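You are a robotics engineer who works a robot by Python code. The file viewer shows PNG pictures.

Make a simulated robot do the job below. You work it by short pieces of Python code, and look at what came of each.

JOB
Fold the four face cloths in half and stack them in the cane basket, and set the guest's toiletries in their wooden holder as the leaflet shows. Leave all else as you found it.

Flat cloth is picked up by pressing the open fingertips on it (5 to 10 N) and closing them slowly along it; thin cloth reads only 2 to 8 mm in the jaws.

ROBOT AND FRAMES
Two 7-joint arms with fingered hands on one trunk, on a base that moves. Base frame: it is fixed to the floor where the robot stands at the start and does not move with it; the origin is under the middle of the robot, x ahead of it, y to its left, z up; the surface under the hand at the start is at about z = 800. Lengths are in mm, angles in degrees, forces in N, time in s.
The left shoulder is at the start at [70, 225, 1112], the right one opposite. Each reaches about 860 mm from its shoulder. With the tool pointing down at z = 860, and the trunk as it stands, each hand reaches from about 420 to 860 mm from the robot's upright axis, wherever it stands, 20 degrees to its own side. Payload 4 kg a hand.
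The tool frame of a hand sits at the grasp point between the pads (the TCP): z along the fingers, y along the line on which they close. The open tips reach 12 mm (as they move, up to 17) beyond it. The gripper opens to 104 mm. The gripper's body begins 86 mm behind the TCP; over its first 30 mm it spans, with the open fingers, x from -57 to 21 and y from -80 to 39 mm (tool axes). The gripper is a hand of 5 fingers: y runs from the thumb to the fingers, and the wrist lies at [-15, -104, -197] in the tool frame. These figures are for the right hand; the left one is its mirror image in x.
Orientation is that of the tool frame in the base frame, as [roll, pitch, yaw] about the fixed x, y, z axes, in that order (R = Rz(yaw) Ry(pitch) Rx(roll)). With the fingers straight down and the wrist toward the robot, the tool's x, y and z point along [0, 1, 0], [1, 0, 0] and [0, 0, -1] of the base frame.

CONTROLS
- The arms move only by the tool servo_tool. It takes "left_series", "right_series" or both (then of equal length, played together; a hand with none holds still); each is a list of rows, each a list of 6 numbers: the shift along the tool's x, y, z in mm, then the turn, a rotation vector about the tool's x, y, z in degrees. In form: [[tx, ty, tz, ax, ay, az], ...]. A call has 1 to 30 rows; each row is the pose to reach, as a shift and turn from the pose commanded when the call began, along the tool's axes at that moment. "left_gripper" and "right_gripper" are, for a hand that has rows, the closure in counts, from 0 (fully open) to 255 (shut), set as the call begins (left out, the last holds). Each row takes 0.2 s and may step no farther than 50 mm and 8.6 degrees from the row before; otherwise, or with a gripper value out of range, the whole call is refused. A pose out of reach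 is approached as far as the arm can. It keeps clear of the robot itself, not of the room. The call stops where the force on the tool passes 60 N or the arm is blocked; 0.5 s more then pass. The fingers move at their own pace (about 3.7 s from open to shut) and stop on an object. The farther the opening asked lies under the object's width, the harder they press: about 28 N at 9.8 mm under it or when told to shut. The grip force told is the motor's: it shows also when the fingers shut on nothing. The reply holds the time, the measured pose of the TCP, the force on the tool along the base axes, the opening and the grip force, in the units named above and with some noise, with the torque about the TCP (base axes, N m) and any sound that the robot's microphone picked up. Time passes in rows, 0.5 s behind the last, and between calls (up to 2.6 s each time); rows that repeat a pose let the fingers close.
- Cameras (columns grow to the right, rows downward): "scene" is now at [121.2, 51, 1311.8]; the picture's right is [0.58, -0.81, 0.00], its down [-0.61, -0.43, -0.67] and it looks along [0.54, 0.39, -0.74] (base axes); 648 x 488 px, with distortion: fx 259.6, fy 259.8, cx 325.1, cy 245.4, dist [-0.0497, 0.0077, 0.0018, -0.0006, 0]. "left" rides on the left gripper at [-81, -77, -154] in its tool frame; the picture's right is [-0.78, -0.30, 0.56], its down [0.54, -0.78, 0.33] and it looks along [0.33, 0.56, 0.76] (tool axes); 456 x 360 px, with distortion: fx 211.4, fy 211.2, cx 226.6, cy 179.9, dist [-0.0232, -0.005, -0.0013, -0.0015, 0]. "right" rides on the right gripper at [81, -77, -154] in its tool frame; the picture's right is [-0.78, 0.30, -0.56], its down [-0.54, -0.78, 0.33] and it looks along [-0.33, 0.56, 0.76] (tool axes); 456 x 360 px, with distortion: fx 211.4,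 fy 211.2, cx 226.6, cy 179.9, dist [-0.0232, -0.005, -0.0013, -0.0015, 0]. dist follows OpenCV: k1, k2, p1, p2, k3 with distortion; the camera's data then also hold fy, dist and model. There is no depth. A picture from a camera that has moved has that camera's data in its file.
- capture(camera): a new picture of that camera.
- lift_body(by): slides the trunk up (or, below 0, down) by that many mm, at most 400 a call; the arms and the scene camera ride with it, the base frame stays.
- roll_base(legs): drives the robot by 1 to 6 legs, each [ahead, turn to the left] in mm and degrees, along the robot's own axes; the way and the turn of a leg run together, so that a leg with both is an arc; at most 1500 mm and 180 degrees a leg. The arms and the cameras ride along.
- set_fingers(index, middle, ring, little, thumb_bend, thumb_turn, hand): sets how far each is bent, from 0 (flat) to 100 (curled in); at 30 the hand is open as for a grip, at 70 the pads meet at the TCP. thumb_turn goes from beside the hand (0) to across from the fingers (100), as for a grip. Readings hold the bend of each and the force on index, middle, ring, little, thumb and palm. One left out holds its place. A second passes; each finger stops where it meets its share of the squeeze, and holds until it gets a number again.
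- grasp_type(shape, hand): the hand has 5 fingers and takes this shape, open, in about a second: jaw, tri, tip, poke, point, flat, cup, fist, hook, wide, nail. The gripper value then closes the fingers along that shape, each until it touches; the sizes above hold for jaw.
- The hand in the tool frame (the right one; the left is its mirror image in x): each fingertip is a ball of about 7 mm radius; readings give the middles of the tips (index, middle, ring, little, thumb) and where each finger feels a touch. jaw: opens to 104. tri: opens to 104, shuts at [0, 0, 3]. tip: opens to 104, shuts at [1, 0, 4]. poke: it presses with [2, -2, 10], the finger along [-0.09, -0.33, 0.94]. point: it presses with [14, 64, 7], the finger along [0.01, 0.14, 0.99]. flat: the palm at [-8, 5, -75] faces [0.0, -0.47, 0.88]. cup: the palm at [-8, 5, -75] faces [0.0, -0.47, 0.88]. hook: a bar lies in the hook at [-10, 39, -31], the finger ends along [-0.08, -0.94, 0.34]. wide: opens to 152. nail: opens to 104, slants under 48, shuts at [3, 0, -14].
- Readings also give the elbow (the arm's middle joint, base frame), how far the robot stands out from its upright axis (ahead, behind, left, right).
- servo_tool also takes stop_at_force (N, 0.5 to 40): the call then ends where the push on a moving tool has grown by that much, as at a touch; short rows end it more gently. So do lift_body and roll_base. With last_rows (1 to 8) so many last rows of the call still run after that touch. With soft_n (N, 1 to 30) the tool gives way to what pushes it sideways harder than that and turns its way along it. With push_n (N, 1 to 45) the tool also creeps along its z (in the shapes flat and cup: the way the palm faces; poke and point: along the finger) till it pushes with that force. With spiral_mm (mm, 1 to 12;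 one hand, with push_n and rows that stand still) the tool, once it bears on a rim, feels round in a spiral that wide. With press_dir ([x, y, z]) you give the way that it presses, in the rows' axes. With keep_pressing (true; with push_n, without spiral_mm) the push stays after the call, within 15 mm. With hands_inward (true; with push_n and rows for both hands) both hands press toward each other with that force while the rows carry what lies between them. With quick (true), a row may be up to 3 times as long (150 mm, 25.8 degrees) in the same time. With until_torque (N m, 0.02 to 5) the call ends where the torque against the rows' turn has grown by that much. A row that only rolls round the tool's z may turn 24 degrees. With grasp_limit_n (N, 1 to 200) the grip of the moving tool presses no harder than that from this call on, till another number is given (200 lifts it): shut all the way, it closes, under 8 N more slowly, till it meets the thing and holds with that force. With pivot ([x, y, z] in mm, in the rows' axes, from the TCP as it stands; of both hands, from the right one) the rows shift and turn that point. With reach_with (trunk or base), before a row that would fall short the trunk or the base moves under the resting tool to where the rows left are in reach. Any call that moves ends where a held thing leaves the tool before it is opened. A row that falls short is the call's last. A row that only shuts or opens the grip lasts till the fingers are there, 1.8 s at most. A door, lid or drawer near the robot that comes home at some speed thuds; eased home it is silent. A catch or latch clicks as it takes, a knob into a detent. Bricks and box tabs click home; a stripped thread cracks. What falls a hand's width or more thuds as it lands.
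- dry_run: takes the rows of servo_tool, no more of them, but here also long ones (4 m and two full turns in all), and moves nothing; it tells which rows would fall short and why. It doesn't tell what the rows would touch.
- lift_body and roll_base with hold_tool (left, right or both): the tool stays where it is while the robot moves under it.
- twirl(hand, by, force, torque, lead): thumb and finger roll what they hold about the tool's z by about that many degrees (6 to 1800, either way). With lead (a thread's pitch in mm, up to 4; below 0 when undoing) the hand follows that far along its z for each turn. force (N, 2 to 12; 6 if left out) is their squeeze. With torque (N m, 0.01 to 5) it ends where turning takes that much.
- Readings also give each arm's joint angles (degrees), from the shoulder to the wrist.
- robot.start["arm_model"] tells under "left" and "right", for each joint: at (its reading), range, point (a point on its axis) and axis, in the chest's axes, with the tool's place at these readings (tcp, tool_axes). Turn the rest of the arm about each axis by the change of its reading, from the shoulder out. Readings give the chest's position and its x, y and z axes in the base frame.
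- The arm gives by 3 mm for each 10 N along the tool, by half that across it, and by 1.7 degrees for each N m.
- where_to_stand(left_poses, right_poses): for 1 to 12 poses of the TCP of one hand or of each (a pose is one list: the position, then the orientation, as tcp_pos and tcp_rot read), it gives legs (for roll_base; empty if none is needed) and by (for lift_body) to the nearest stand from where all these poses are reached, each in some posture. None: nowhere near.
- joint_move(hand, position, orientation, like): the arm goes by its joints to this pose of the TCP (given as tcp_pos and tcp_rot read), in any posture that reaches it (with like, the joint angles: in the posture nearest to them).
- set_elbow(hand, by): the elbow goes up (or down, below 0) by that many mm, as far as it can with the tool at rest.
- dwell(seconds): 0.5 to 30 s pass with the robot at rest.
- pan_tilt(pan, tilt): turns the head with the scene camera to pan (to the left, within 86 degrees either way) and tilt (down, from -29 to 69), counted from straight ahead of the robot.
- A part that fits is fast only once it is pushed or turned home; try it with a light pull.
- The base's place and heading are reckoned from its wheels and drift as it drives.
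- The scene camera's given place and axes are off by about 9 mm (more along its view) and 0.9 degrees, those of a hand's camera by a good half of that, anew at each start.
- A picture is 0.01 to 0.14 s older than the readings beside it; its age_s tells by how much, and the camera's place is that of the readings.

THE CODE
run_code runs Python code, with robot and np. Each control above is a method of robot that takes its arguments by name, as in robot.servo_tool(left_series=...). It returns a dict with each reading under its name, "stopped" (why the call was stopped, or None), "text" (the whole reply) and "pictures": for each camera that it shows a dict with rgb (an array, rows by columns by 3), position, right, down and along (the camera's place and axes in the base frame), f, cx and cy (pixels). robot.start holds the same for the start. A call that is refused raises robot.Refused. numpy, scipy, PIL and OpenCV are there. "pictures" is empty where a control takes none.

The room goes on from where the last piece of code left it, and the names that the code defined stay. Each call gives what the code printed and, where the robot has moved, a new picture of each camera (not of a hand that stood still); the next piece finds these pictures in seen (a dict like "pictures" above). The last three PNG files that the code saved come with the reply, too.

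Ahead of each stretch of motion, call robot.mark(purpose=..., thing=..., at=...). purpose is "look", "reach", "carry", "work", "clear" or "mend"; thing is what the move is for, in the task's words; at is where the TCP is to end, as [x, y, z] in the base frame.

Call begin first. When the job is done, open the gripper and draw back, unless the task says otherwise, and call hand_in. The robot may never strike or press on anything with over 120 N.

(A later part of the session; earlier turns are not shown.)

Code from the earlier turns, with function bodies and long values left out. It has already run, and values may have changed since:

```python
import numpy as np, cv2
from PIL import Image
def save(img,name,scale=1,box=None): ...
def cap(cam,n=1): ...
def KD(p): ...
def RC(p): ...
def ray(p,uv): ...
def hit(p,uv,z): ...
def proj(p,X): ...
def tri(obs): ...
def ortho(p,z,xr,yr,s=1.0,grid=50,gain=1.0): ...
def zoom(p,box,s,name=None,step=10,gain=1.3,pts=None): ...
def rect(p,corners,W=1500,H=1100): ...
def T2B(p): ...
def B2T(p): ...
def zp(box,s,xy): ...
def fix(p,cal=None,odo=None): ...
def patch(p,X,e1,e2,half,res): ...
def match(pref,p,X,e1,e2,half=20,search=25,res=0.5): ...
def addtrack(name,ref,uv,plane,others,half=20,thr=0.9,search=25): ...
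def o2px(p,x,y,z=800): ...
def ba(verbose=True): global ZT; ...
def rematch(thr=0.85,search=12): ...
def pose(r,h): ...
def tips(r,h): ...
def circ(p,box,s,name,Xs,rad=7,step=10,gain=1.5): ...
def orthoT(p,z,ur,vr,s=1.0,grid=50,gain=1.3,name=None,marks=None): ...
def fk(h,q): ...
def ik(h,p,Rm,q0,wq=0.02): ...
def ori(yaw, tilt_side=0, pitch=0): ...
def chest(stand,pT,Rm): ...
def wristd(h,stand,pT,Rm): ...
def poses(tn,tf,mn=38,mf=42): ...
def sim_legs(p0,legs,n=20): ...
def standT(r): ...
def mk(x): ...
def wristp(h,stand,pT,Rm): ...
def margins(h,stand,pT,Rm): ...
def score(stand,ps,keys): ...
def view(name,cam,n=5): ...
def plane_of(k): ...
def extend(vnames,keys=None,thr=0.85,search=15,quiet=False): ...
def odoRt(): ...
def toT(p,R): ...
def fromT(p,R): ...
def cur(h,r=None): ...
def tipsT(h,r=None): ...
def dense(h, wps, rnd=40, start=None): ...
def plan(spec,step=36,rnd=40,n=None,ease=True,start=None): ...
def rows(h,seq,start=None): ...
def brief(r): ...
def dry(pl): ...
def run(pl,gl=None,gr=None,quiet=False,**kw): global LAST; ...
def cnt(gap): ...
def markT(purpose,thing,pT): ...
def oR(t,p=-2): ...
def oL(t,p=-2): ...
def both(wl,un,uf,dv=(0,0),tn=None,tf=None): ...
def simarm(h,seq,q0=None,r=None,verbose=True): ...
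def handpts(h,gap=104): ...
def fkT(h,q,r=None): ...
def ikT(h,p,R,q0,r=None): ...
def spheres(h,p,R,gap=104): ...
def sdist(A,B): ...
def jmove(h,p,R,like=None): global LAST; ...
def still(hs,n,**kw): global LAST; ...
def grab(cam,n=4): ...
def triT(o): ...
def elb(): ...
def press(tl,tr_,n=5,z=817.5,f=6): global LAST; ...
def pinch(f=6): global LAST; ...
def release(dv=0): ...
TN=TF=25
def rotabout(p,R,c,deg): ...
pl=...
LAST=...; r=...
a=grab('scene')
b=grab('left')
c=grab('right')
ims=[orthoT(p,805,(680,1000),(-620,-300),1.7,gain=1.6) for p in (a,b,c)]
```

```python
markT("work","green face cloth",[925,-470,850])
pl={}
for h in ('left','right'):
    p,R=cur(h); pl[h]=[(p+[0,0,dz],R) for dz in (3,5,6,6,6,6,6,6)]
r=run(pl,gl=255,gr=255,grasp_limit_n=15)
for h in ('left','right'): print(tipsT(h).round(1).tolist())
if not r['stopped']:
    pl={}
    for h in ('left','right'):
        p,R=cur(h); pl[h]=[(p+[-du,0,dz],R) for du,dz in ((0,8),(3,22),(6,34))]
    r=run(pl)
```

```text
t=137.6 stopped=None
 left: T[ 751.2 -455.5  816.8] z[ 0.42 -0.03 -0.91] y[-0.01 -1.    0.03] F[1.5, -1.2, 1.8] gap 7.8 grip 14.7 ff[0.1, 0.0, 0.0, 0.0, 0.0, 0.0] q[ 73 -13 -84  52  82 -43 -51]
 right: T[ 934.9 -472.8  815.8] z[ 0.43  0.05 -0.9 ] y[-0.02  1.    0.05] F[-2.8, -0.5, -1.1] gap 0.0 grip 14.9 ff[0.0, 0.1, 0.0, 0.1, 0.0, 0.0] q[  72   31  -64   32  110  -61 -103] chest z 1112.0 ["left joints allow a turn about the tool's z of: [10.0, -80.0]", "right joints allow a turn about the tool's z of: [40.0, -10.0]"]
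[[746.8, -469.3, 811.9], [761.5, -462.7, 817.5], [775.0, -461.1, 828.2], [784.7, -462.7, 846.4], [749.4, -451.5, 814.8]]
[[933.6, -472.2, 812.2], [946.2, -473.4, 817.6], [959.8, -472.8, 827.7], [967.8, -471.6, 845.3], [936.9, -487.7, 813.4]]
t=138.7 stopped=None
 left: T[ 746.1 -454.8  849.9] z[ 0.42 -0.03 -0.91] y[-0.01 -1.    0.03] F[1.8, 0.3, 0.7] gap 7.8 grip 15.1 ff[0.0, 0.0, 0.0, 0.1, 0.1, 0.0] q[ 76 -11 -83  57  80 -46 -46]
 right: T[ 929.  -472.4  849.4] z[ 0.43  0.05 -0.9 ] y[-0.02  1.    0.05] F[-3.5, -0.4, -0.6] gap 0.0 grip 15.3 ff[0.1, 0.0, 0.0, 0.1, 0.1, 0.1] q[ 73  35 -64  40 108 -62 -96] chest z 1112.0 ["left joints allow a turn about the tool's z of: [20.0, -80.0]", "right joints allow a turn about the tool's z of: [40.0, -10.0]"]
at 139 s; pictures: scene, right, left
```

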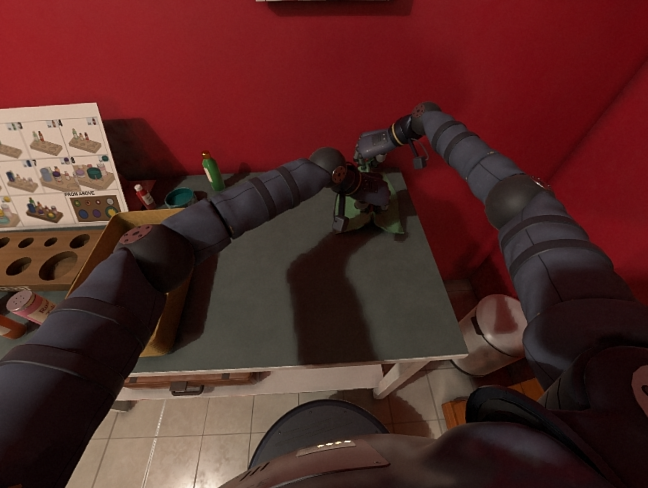

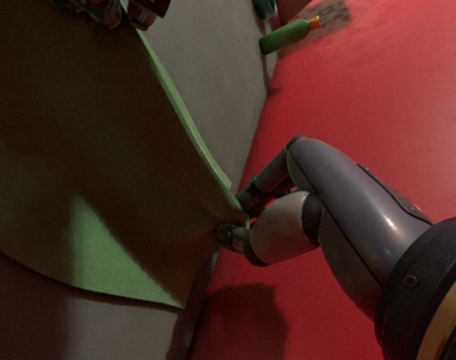

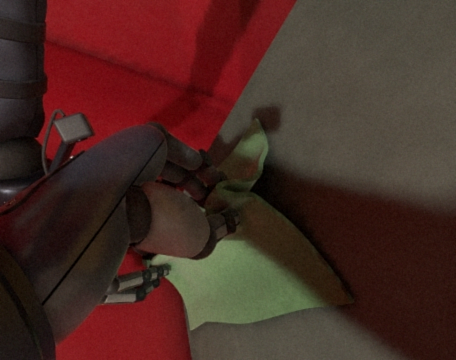

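```python
markT("carry","green face cloth",[688,-110,1005])
base=standT(LAST)
gl_=rotabout([505,-112,1005],oL(TN,-2),base,-14.2); gr_=rotabout([689,-110,1005],oR(TF,-3),base,-14.2)
pl=plan({'left':[([725,-450,930],None),([660,-390,1005],None),gl_],'right':[([908,-465,930],None),([843,-410,1005],None),gr_]},step=26,rnd=50)
print([round(np.linalg.norm(p[0]-q[0])) for p,q in zip(pl['left'],pl['right'])])
r=run(pl)
if not r['stopped']:
    LAST=robot.roll_base(legs=[[0,14.2]]); brief(LAST); print(standT(LAST))
a=grab('scene');b=grab('left');c=grab('right')
zoom(a,(130,100,450,380),4,'a.png',gain=1.5,step=20)
zoom(b,(0,0,456,360),3,'b.png',gain=1.7,step=20)
zoom(c,(0,0,456,360),3,'c.png',gain=1.4,step=20)
```

```text
[184, 184, 184, 184, 184, 184, 184, 184, 184, 184, 184, 184, 184, 184, 184, 184, 184, 184]
t=142.8 stopped=None
 left: T[ 544.7 -208.5 1005.4] z[ 0.4  -0.14 -0.91] y[-0.26 -0.97  0.03] F[1.4, -0.2, -0.2] gap 7.8 grip 15.3 ff[0.0, 0.0, 0.0, 0.1, 0.0, 0.0] q[ 85  44 -70 121 105 -62 -48]
 right: T[ 722.5 -251.9 1005.1] z[ 0.43 -0.05 -0.9 ] y[0.22 0.97 0.05] F[-1.3, -0.8, -0.3] gap 0.0 grip 15.1 ff[0.1, 0.0, 0.0, 0.1, 0.0, 0.0] q[ 91  36 -78 106  68 -63   0] chest z 1112.3 ["left joints allow a turn about the tool's z of: [160.0, -70.0]", "right joints allow a turn about the tool's z of: [70.0, -170.0]"]
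t=145.0 stopped=None
 left: T[ 504.9 -112.6 1005.8] z[ 0.42 -0.03 -0.91] y[-0.01 -1.    0.03] F[0.9, 0.8, 0.5] gap 7.5 grip 14.6 ff[0.1, 0.0, 0.1, 0.1, 0.0, 0.0] q[ 85  44 -70 121 105 -62 -48]
 right: T[ 688.1 -110.7 1005.1] z[ 0.42  0.06 -0.9 ] y[-0.03  1.    0.05] F[-0.8, -1.5, -0.6] gap 0.0 grip 14.9 ff[0.0, 0.0, 0.0, 0.0, 0.1, 0.1] q[ 91  36 -78 106  68 -63   0] chest z 1112.3 []
[ 141.09400951 -318.89587718   26.1       ]
at 147 s; pictures: scene, right, left, a.png, b.png, c.png
```

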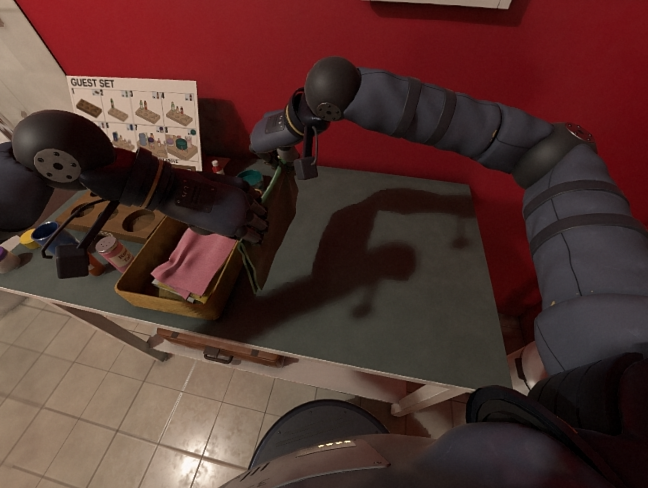

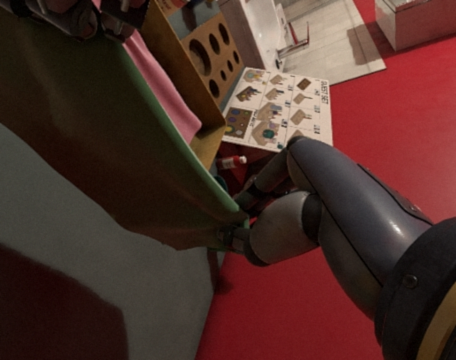

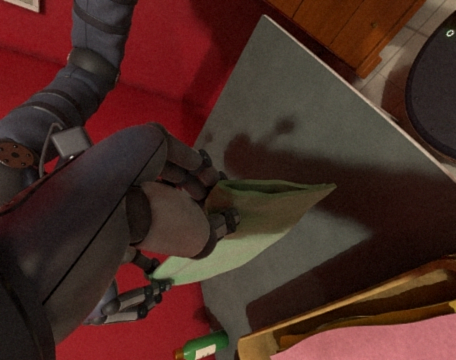

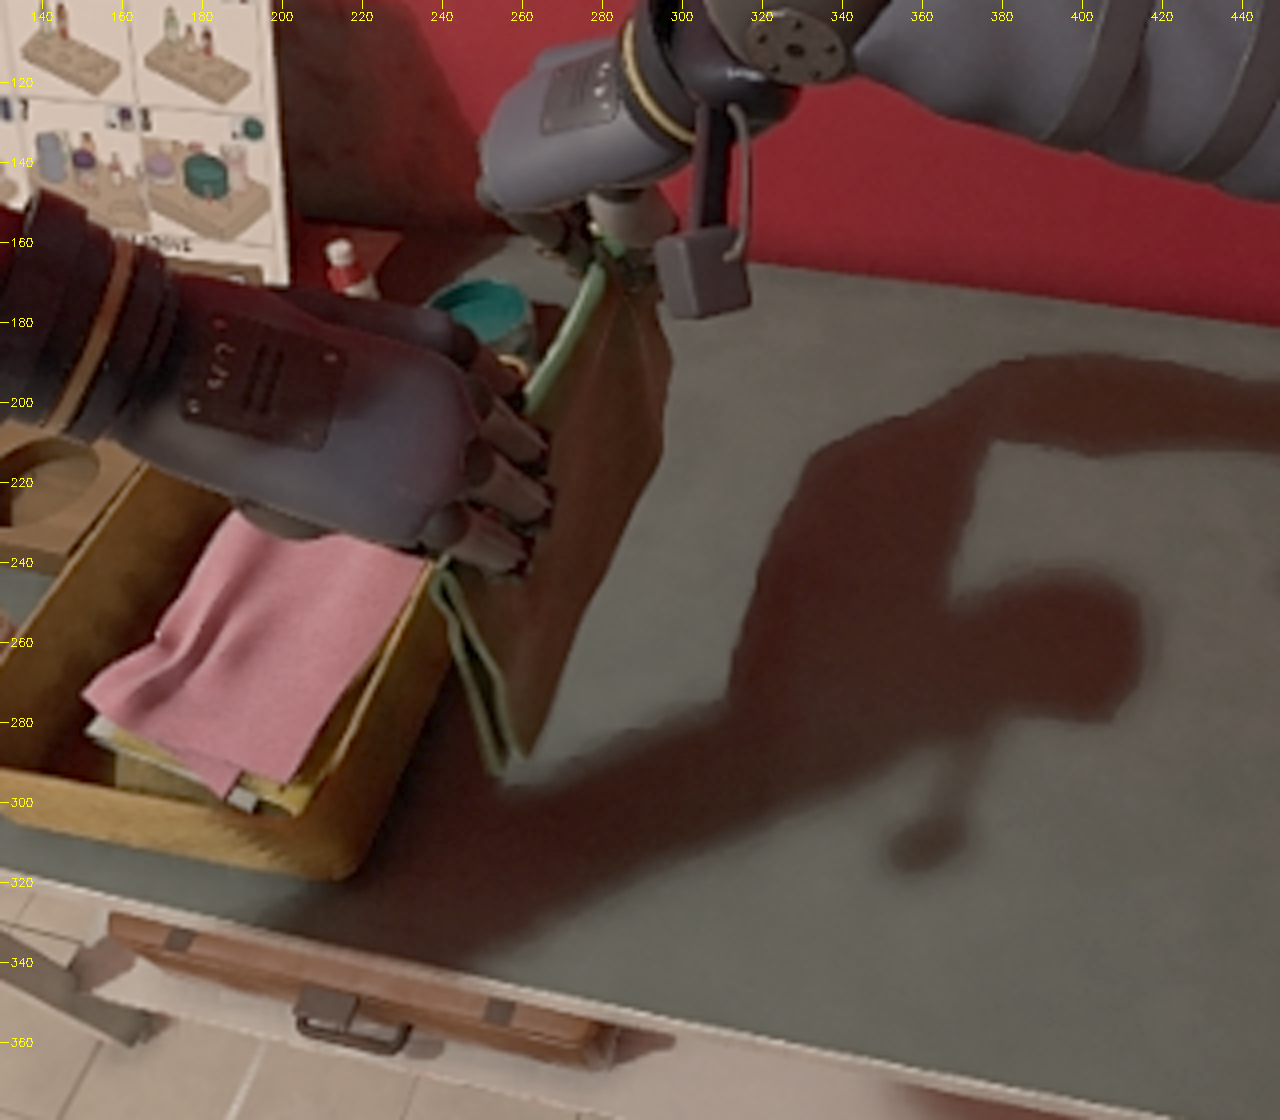

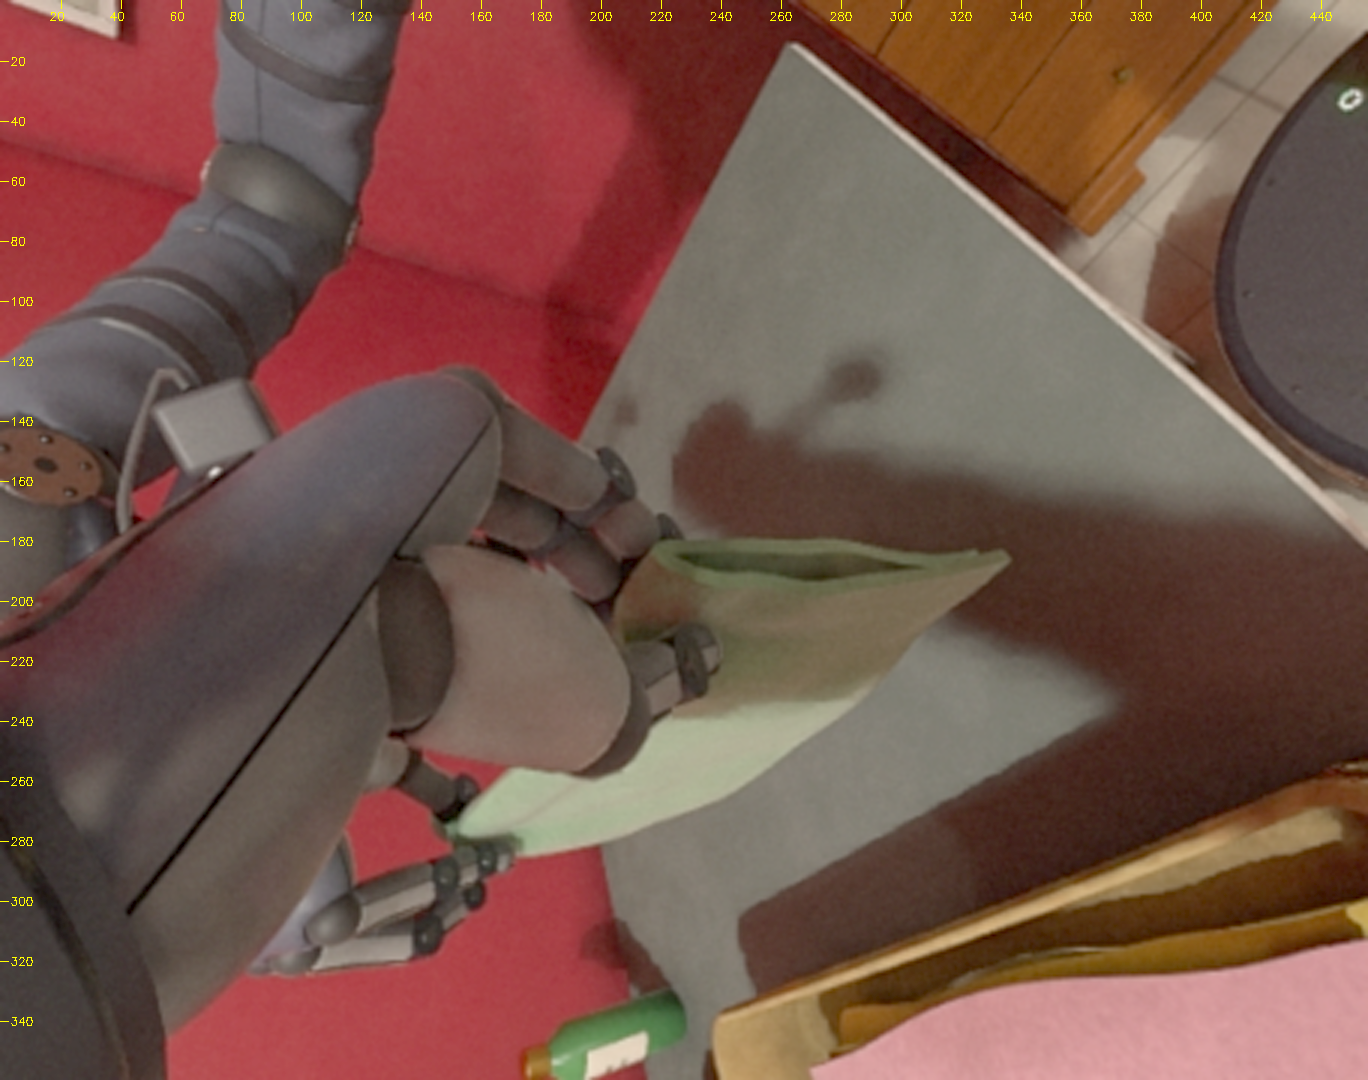

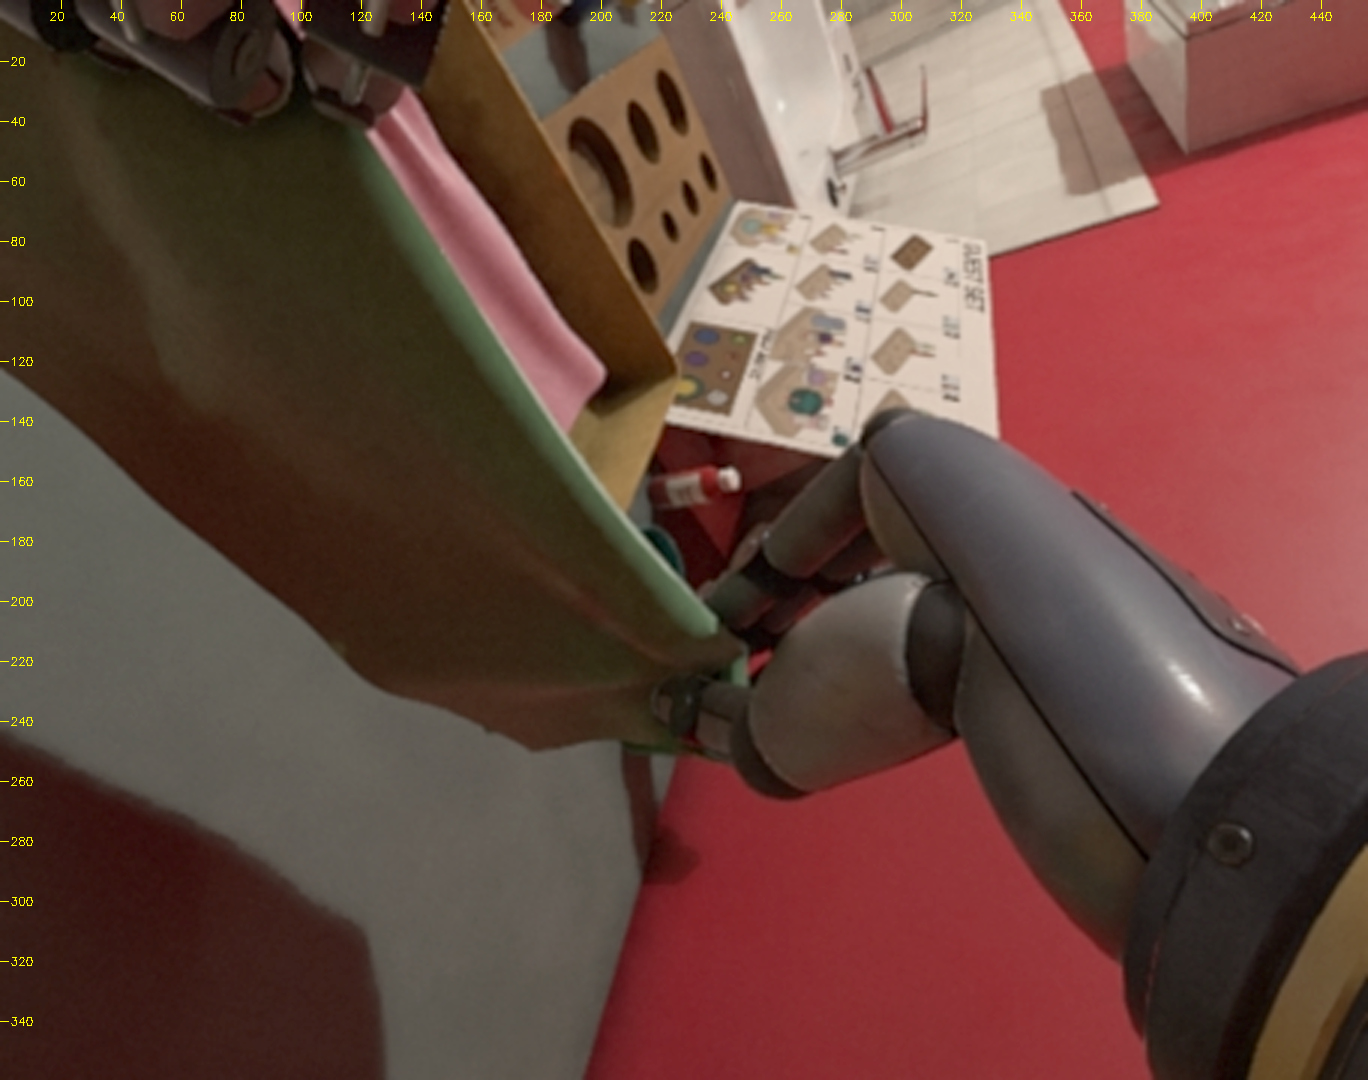

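```python
print(triT([(a,(254.8,293.5)),(b,(336,186))]),triT([(a,(261.5,288.7)),(b,(325,183))]),triT([(a,(297.3,187))  ,(c,(177.5,249.5))]),triT([(a,(239.5,242))  ,(b,(218,181))]),sep='\n')
print('pink',triT([(a,(202,295)),(b,(480,308))])[0], B2T(hit(fix(a),[[202,295],[185,298],[150,273]],826)).round())
print(tipsT('left')[[0,4]].round(),tipsT('right')[[0,4]].round())
i1=orthoT(a,828,(430,780),(-40,200),3,gain=1.5);i2=orthoT(b,826,(430,780),(-40,200),3,gain=1.5)
Image.fromarray(np.hstack([i1,i2])).save('a.png')
```

```text
(array([ 461.1, -118.5,  897.1]), [array([-0.1,  0.3]), array([-0.6,  0.3])])
(array([ 469.9, -128. ,  898.8]), [array([-0.3,  1.3]), array([-2.1,  1.1])])
(array([ 683.7, -146.1,  964. ]), [array([0.3, 0.1]), array([ 0.5, -0.7])])
(array([ 475.2, -120.3, 1028. ]), [array([0.1, 0.9]), array([-1.5,  1. ])])
pink [451.4   9.7 844.4] [[468.  19. 826.]
 [455.  51. 826.]
 [496. 163. 826.]]
[[ 500. -126. 1001.]
 [ 503. -108. 1004.]] [[ 687. -110. 1002.]
 [ 691. -127. 1003.]]
at 147 s; pictures: a.png
```

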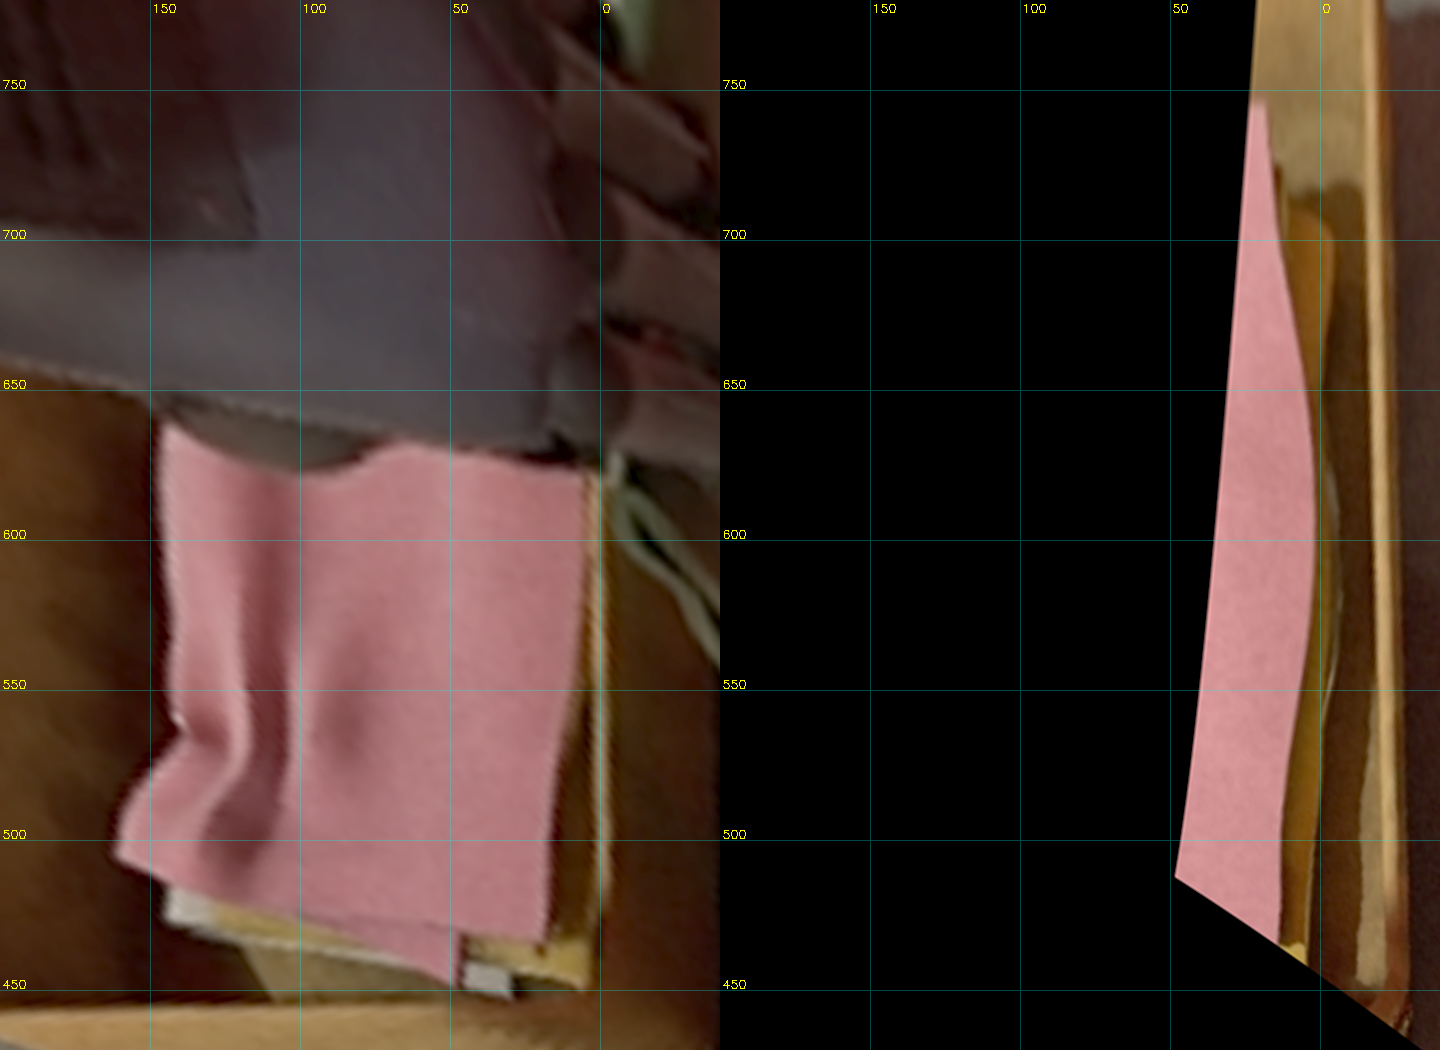

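```python
markT("carry","green face cloth",[688,108,858])
WL=[(-60,1012),(24,1012),(22,972),(18,936),(46,920),(78,897),(102,875),(118,859)]
WR=[(-60,1010),(28,1010),(26,968),(24,930),(48,914),(76,893),(97,873),(111,858)]
pl=plan({'left':[([504,v,z],None) for v,z in WL],'right':[([688,v,z],None) for v,z in WR]},step=15,rnd=20)
print(len(pl['left']))
r=run(pl)
a=grab('scene');b=grab('left');c=grab('right')
zoom(a,(60,140,320,340),5,'a.png',gain=1.5,step=20)
zoom(b,(100,20,400,360),3.5,'b.png',gain=1.9,step=20)
zoom(c,(0,0,356,360),3,'c.png',gain=1.6,step=20)
```

```text
25
t=152.6 stopped=None
 left: T[503.8 118.  859.1] z[ 0.42 -0.03 -0.91] y[-0.01 -1.    0.03] F[3.1, -0.8, 1.7] gap 7.5 grip 15.5 ff[0.0, 0.0, 0.1, 0.1, 0.1, 0.0] q[  64   61  -67   95  118  -68 -102]
 right: T[687.8 110.5 858.1] z[ 0.42  0.06 -0.9 ] y[-0.03  1.    0.05] F[-2.7, -0.5, -0.9] gap 0.0 grip 15.1 ff[0.0, 0.0, 0.0, 0.1, 0.1, 0.0] q[ 79  -3 -86  56  57 -46  -5] chest z 1112.8 ["left joints allow a turn about the tool's z of: [120.0, -60.0]", "right joints allow a turn about the tool's z of: [70.0, -30.0]"]
at 153 s; pictures: scene, right, left, a.png, b.png, c.png
```

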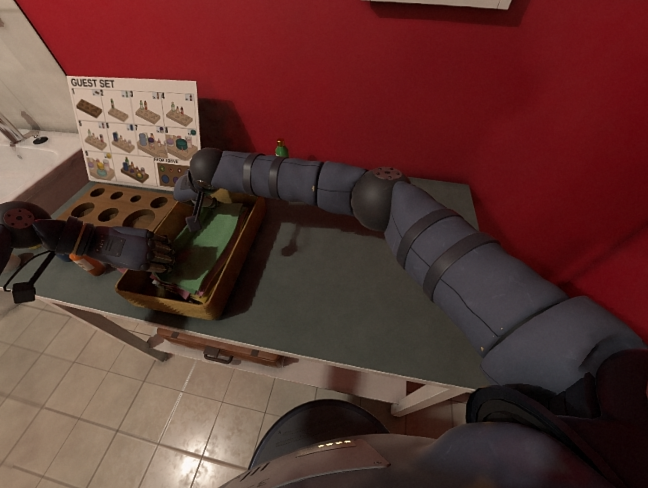

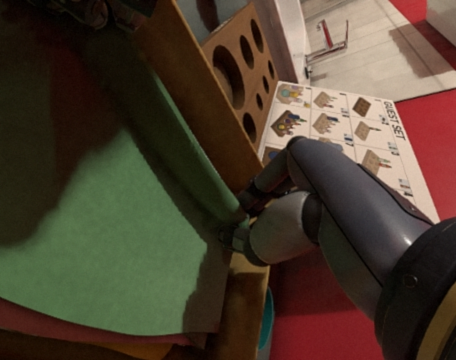

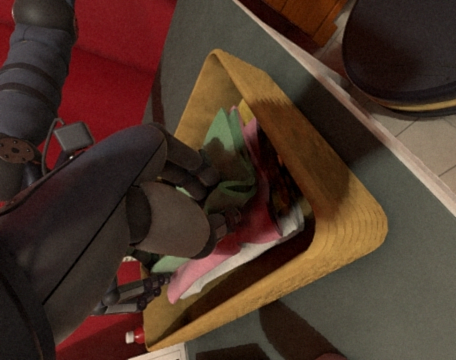

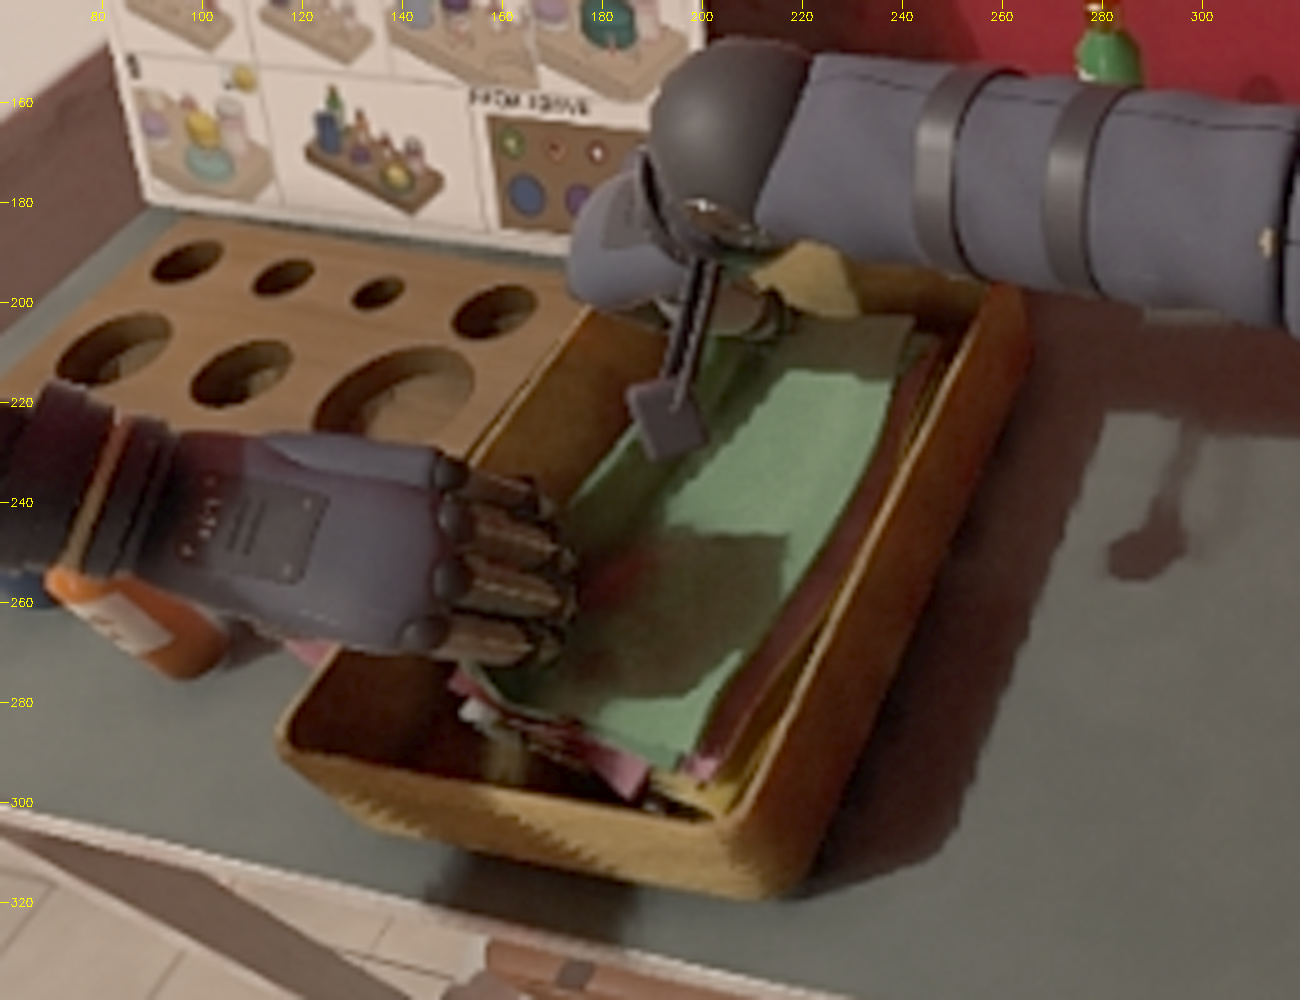

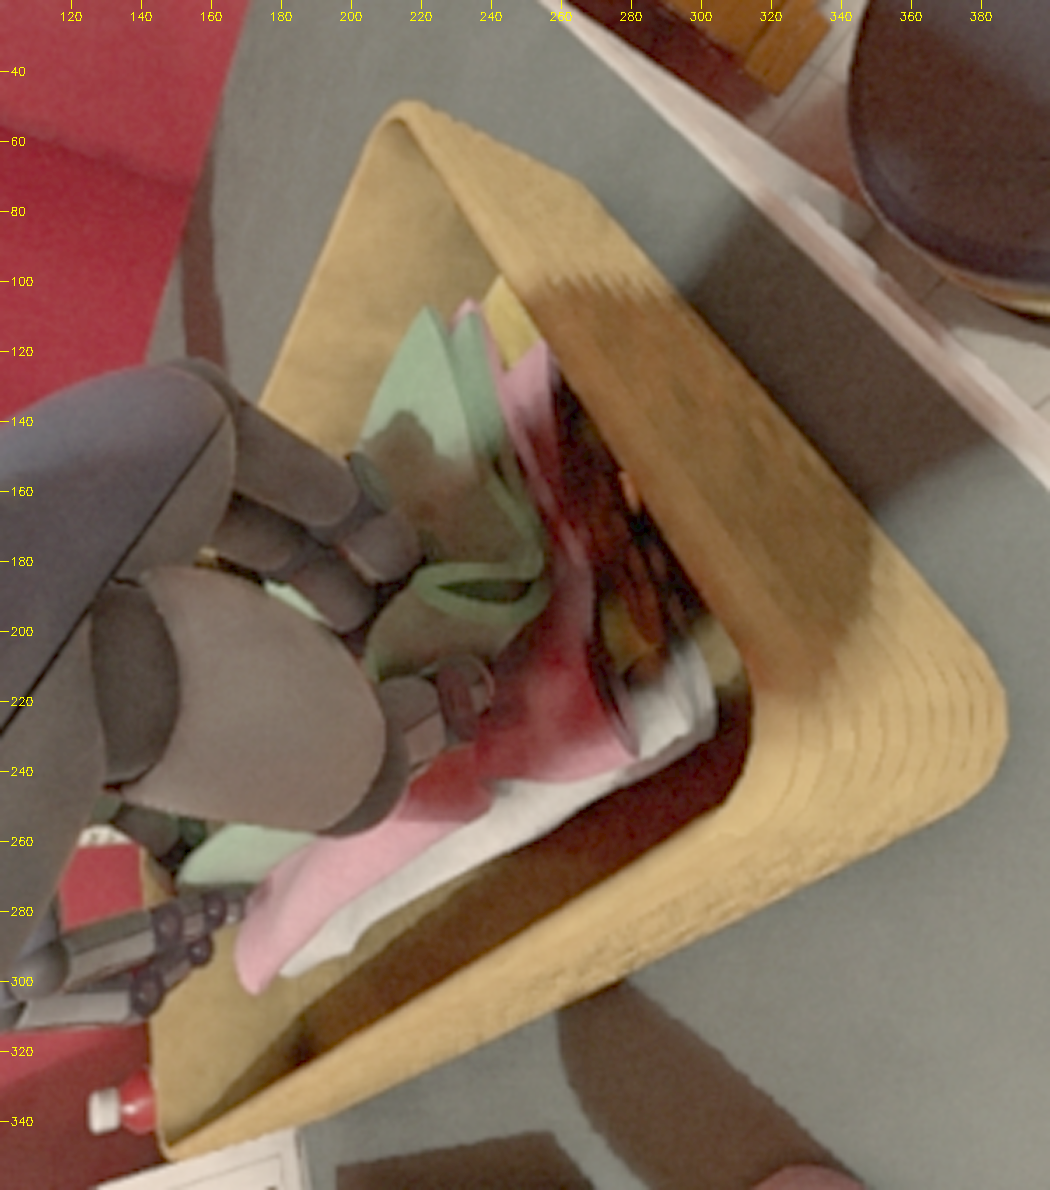

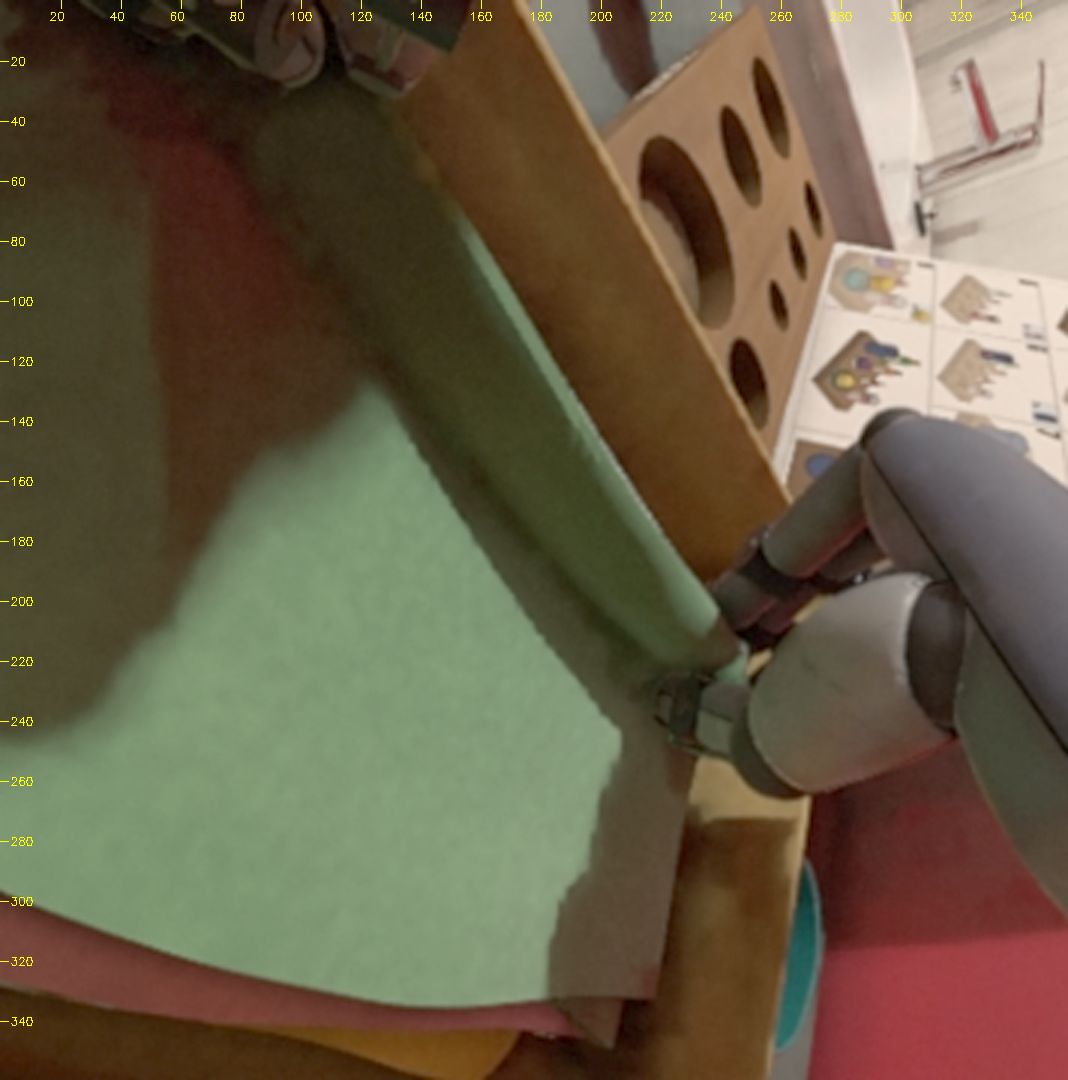

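```python
markT("clear","green face cloth",[688,118,945])
pl={}
for h in ('left','right'):
    p,R=cur(h); pl[h]=[(p+[0,dv,dz],R) for dv,dz in ((0,0),(2,0),(4,0),(6,1),(8,4),(9,14),(10,35),(10,62),(10,85))]
r=run(pl,gl=cnt(46),gr=cnt(46))
a=grab('scene');b=grab('left');c=grab('right')
zoom(a,(60,140,320,340),5,'a.png',gain=1.5,step=20)
zoom(b,(100,20,456,360),3.5,'b.png',gain=1.9,step=20)
zoom(c,(0,0,356,360),3,'c.png',gain=1.6,step=20)
```

```text
t=156.0 stopped=None
 left: T[503.6 128.3 943.6] z[ 0.42 -0.03 -0.91] y[-0.01 -1.    0.03] F[-0.1, 0.1, 0.0] gap 45.2 grip 0.1 ff[0.0, 0.0, 0.0, 0.0, 0.0, 0.0] q[ 73  62 -65  95 121 -76 -95]
 right: T[688.4 120.6 943.1] z[ 0.42  0.06 -0.9 ] y[-0.03  1.    0.05] F[-1.0, -1.6, -0.4] gap 45.8 grip 0.1 ff[0.0, 0.0, 0.0, 0.0, 0.0, 0.1] q[ 88  -5 -85  54  66 -51  -8] chest z 1111.3 ["left joints allow a turn about the tool's z of: [110.0, -70.0]", "right joints allow a turn about the tool's z of: [70.0, -30.0]"]
at 156 s; pictures: scene, right, left, a.png, b.png, c.png
```

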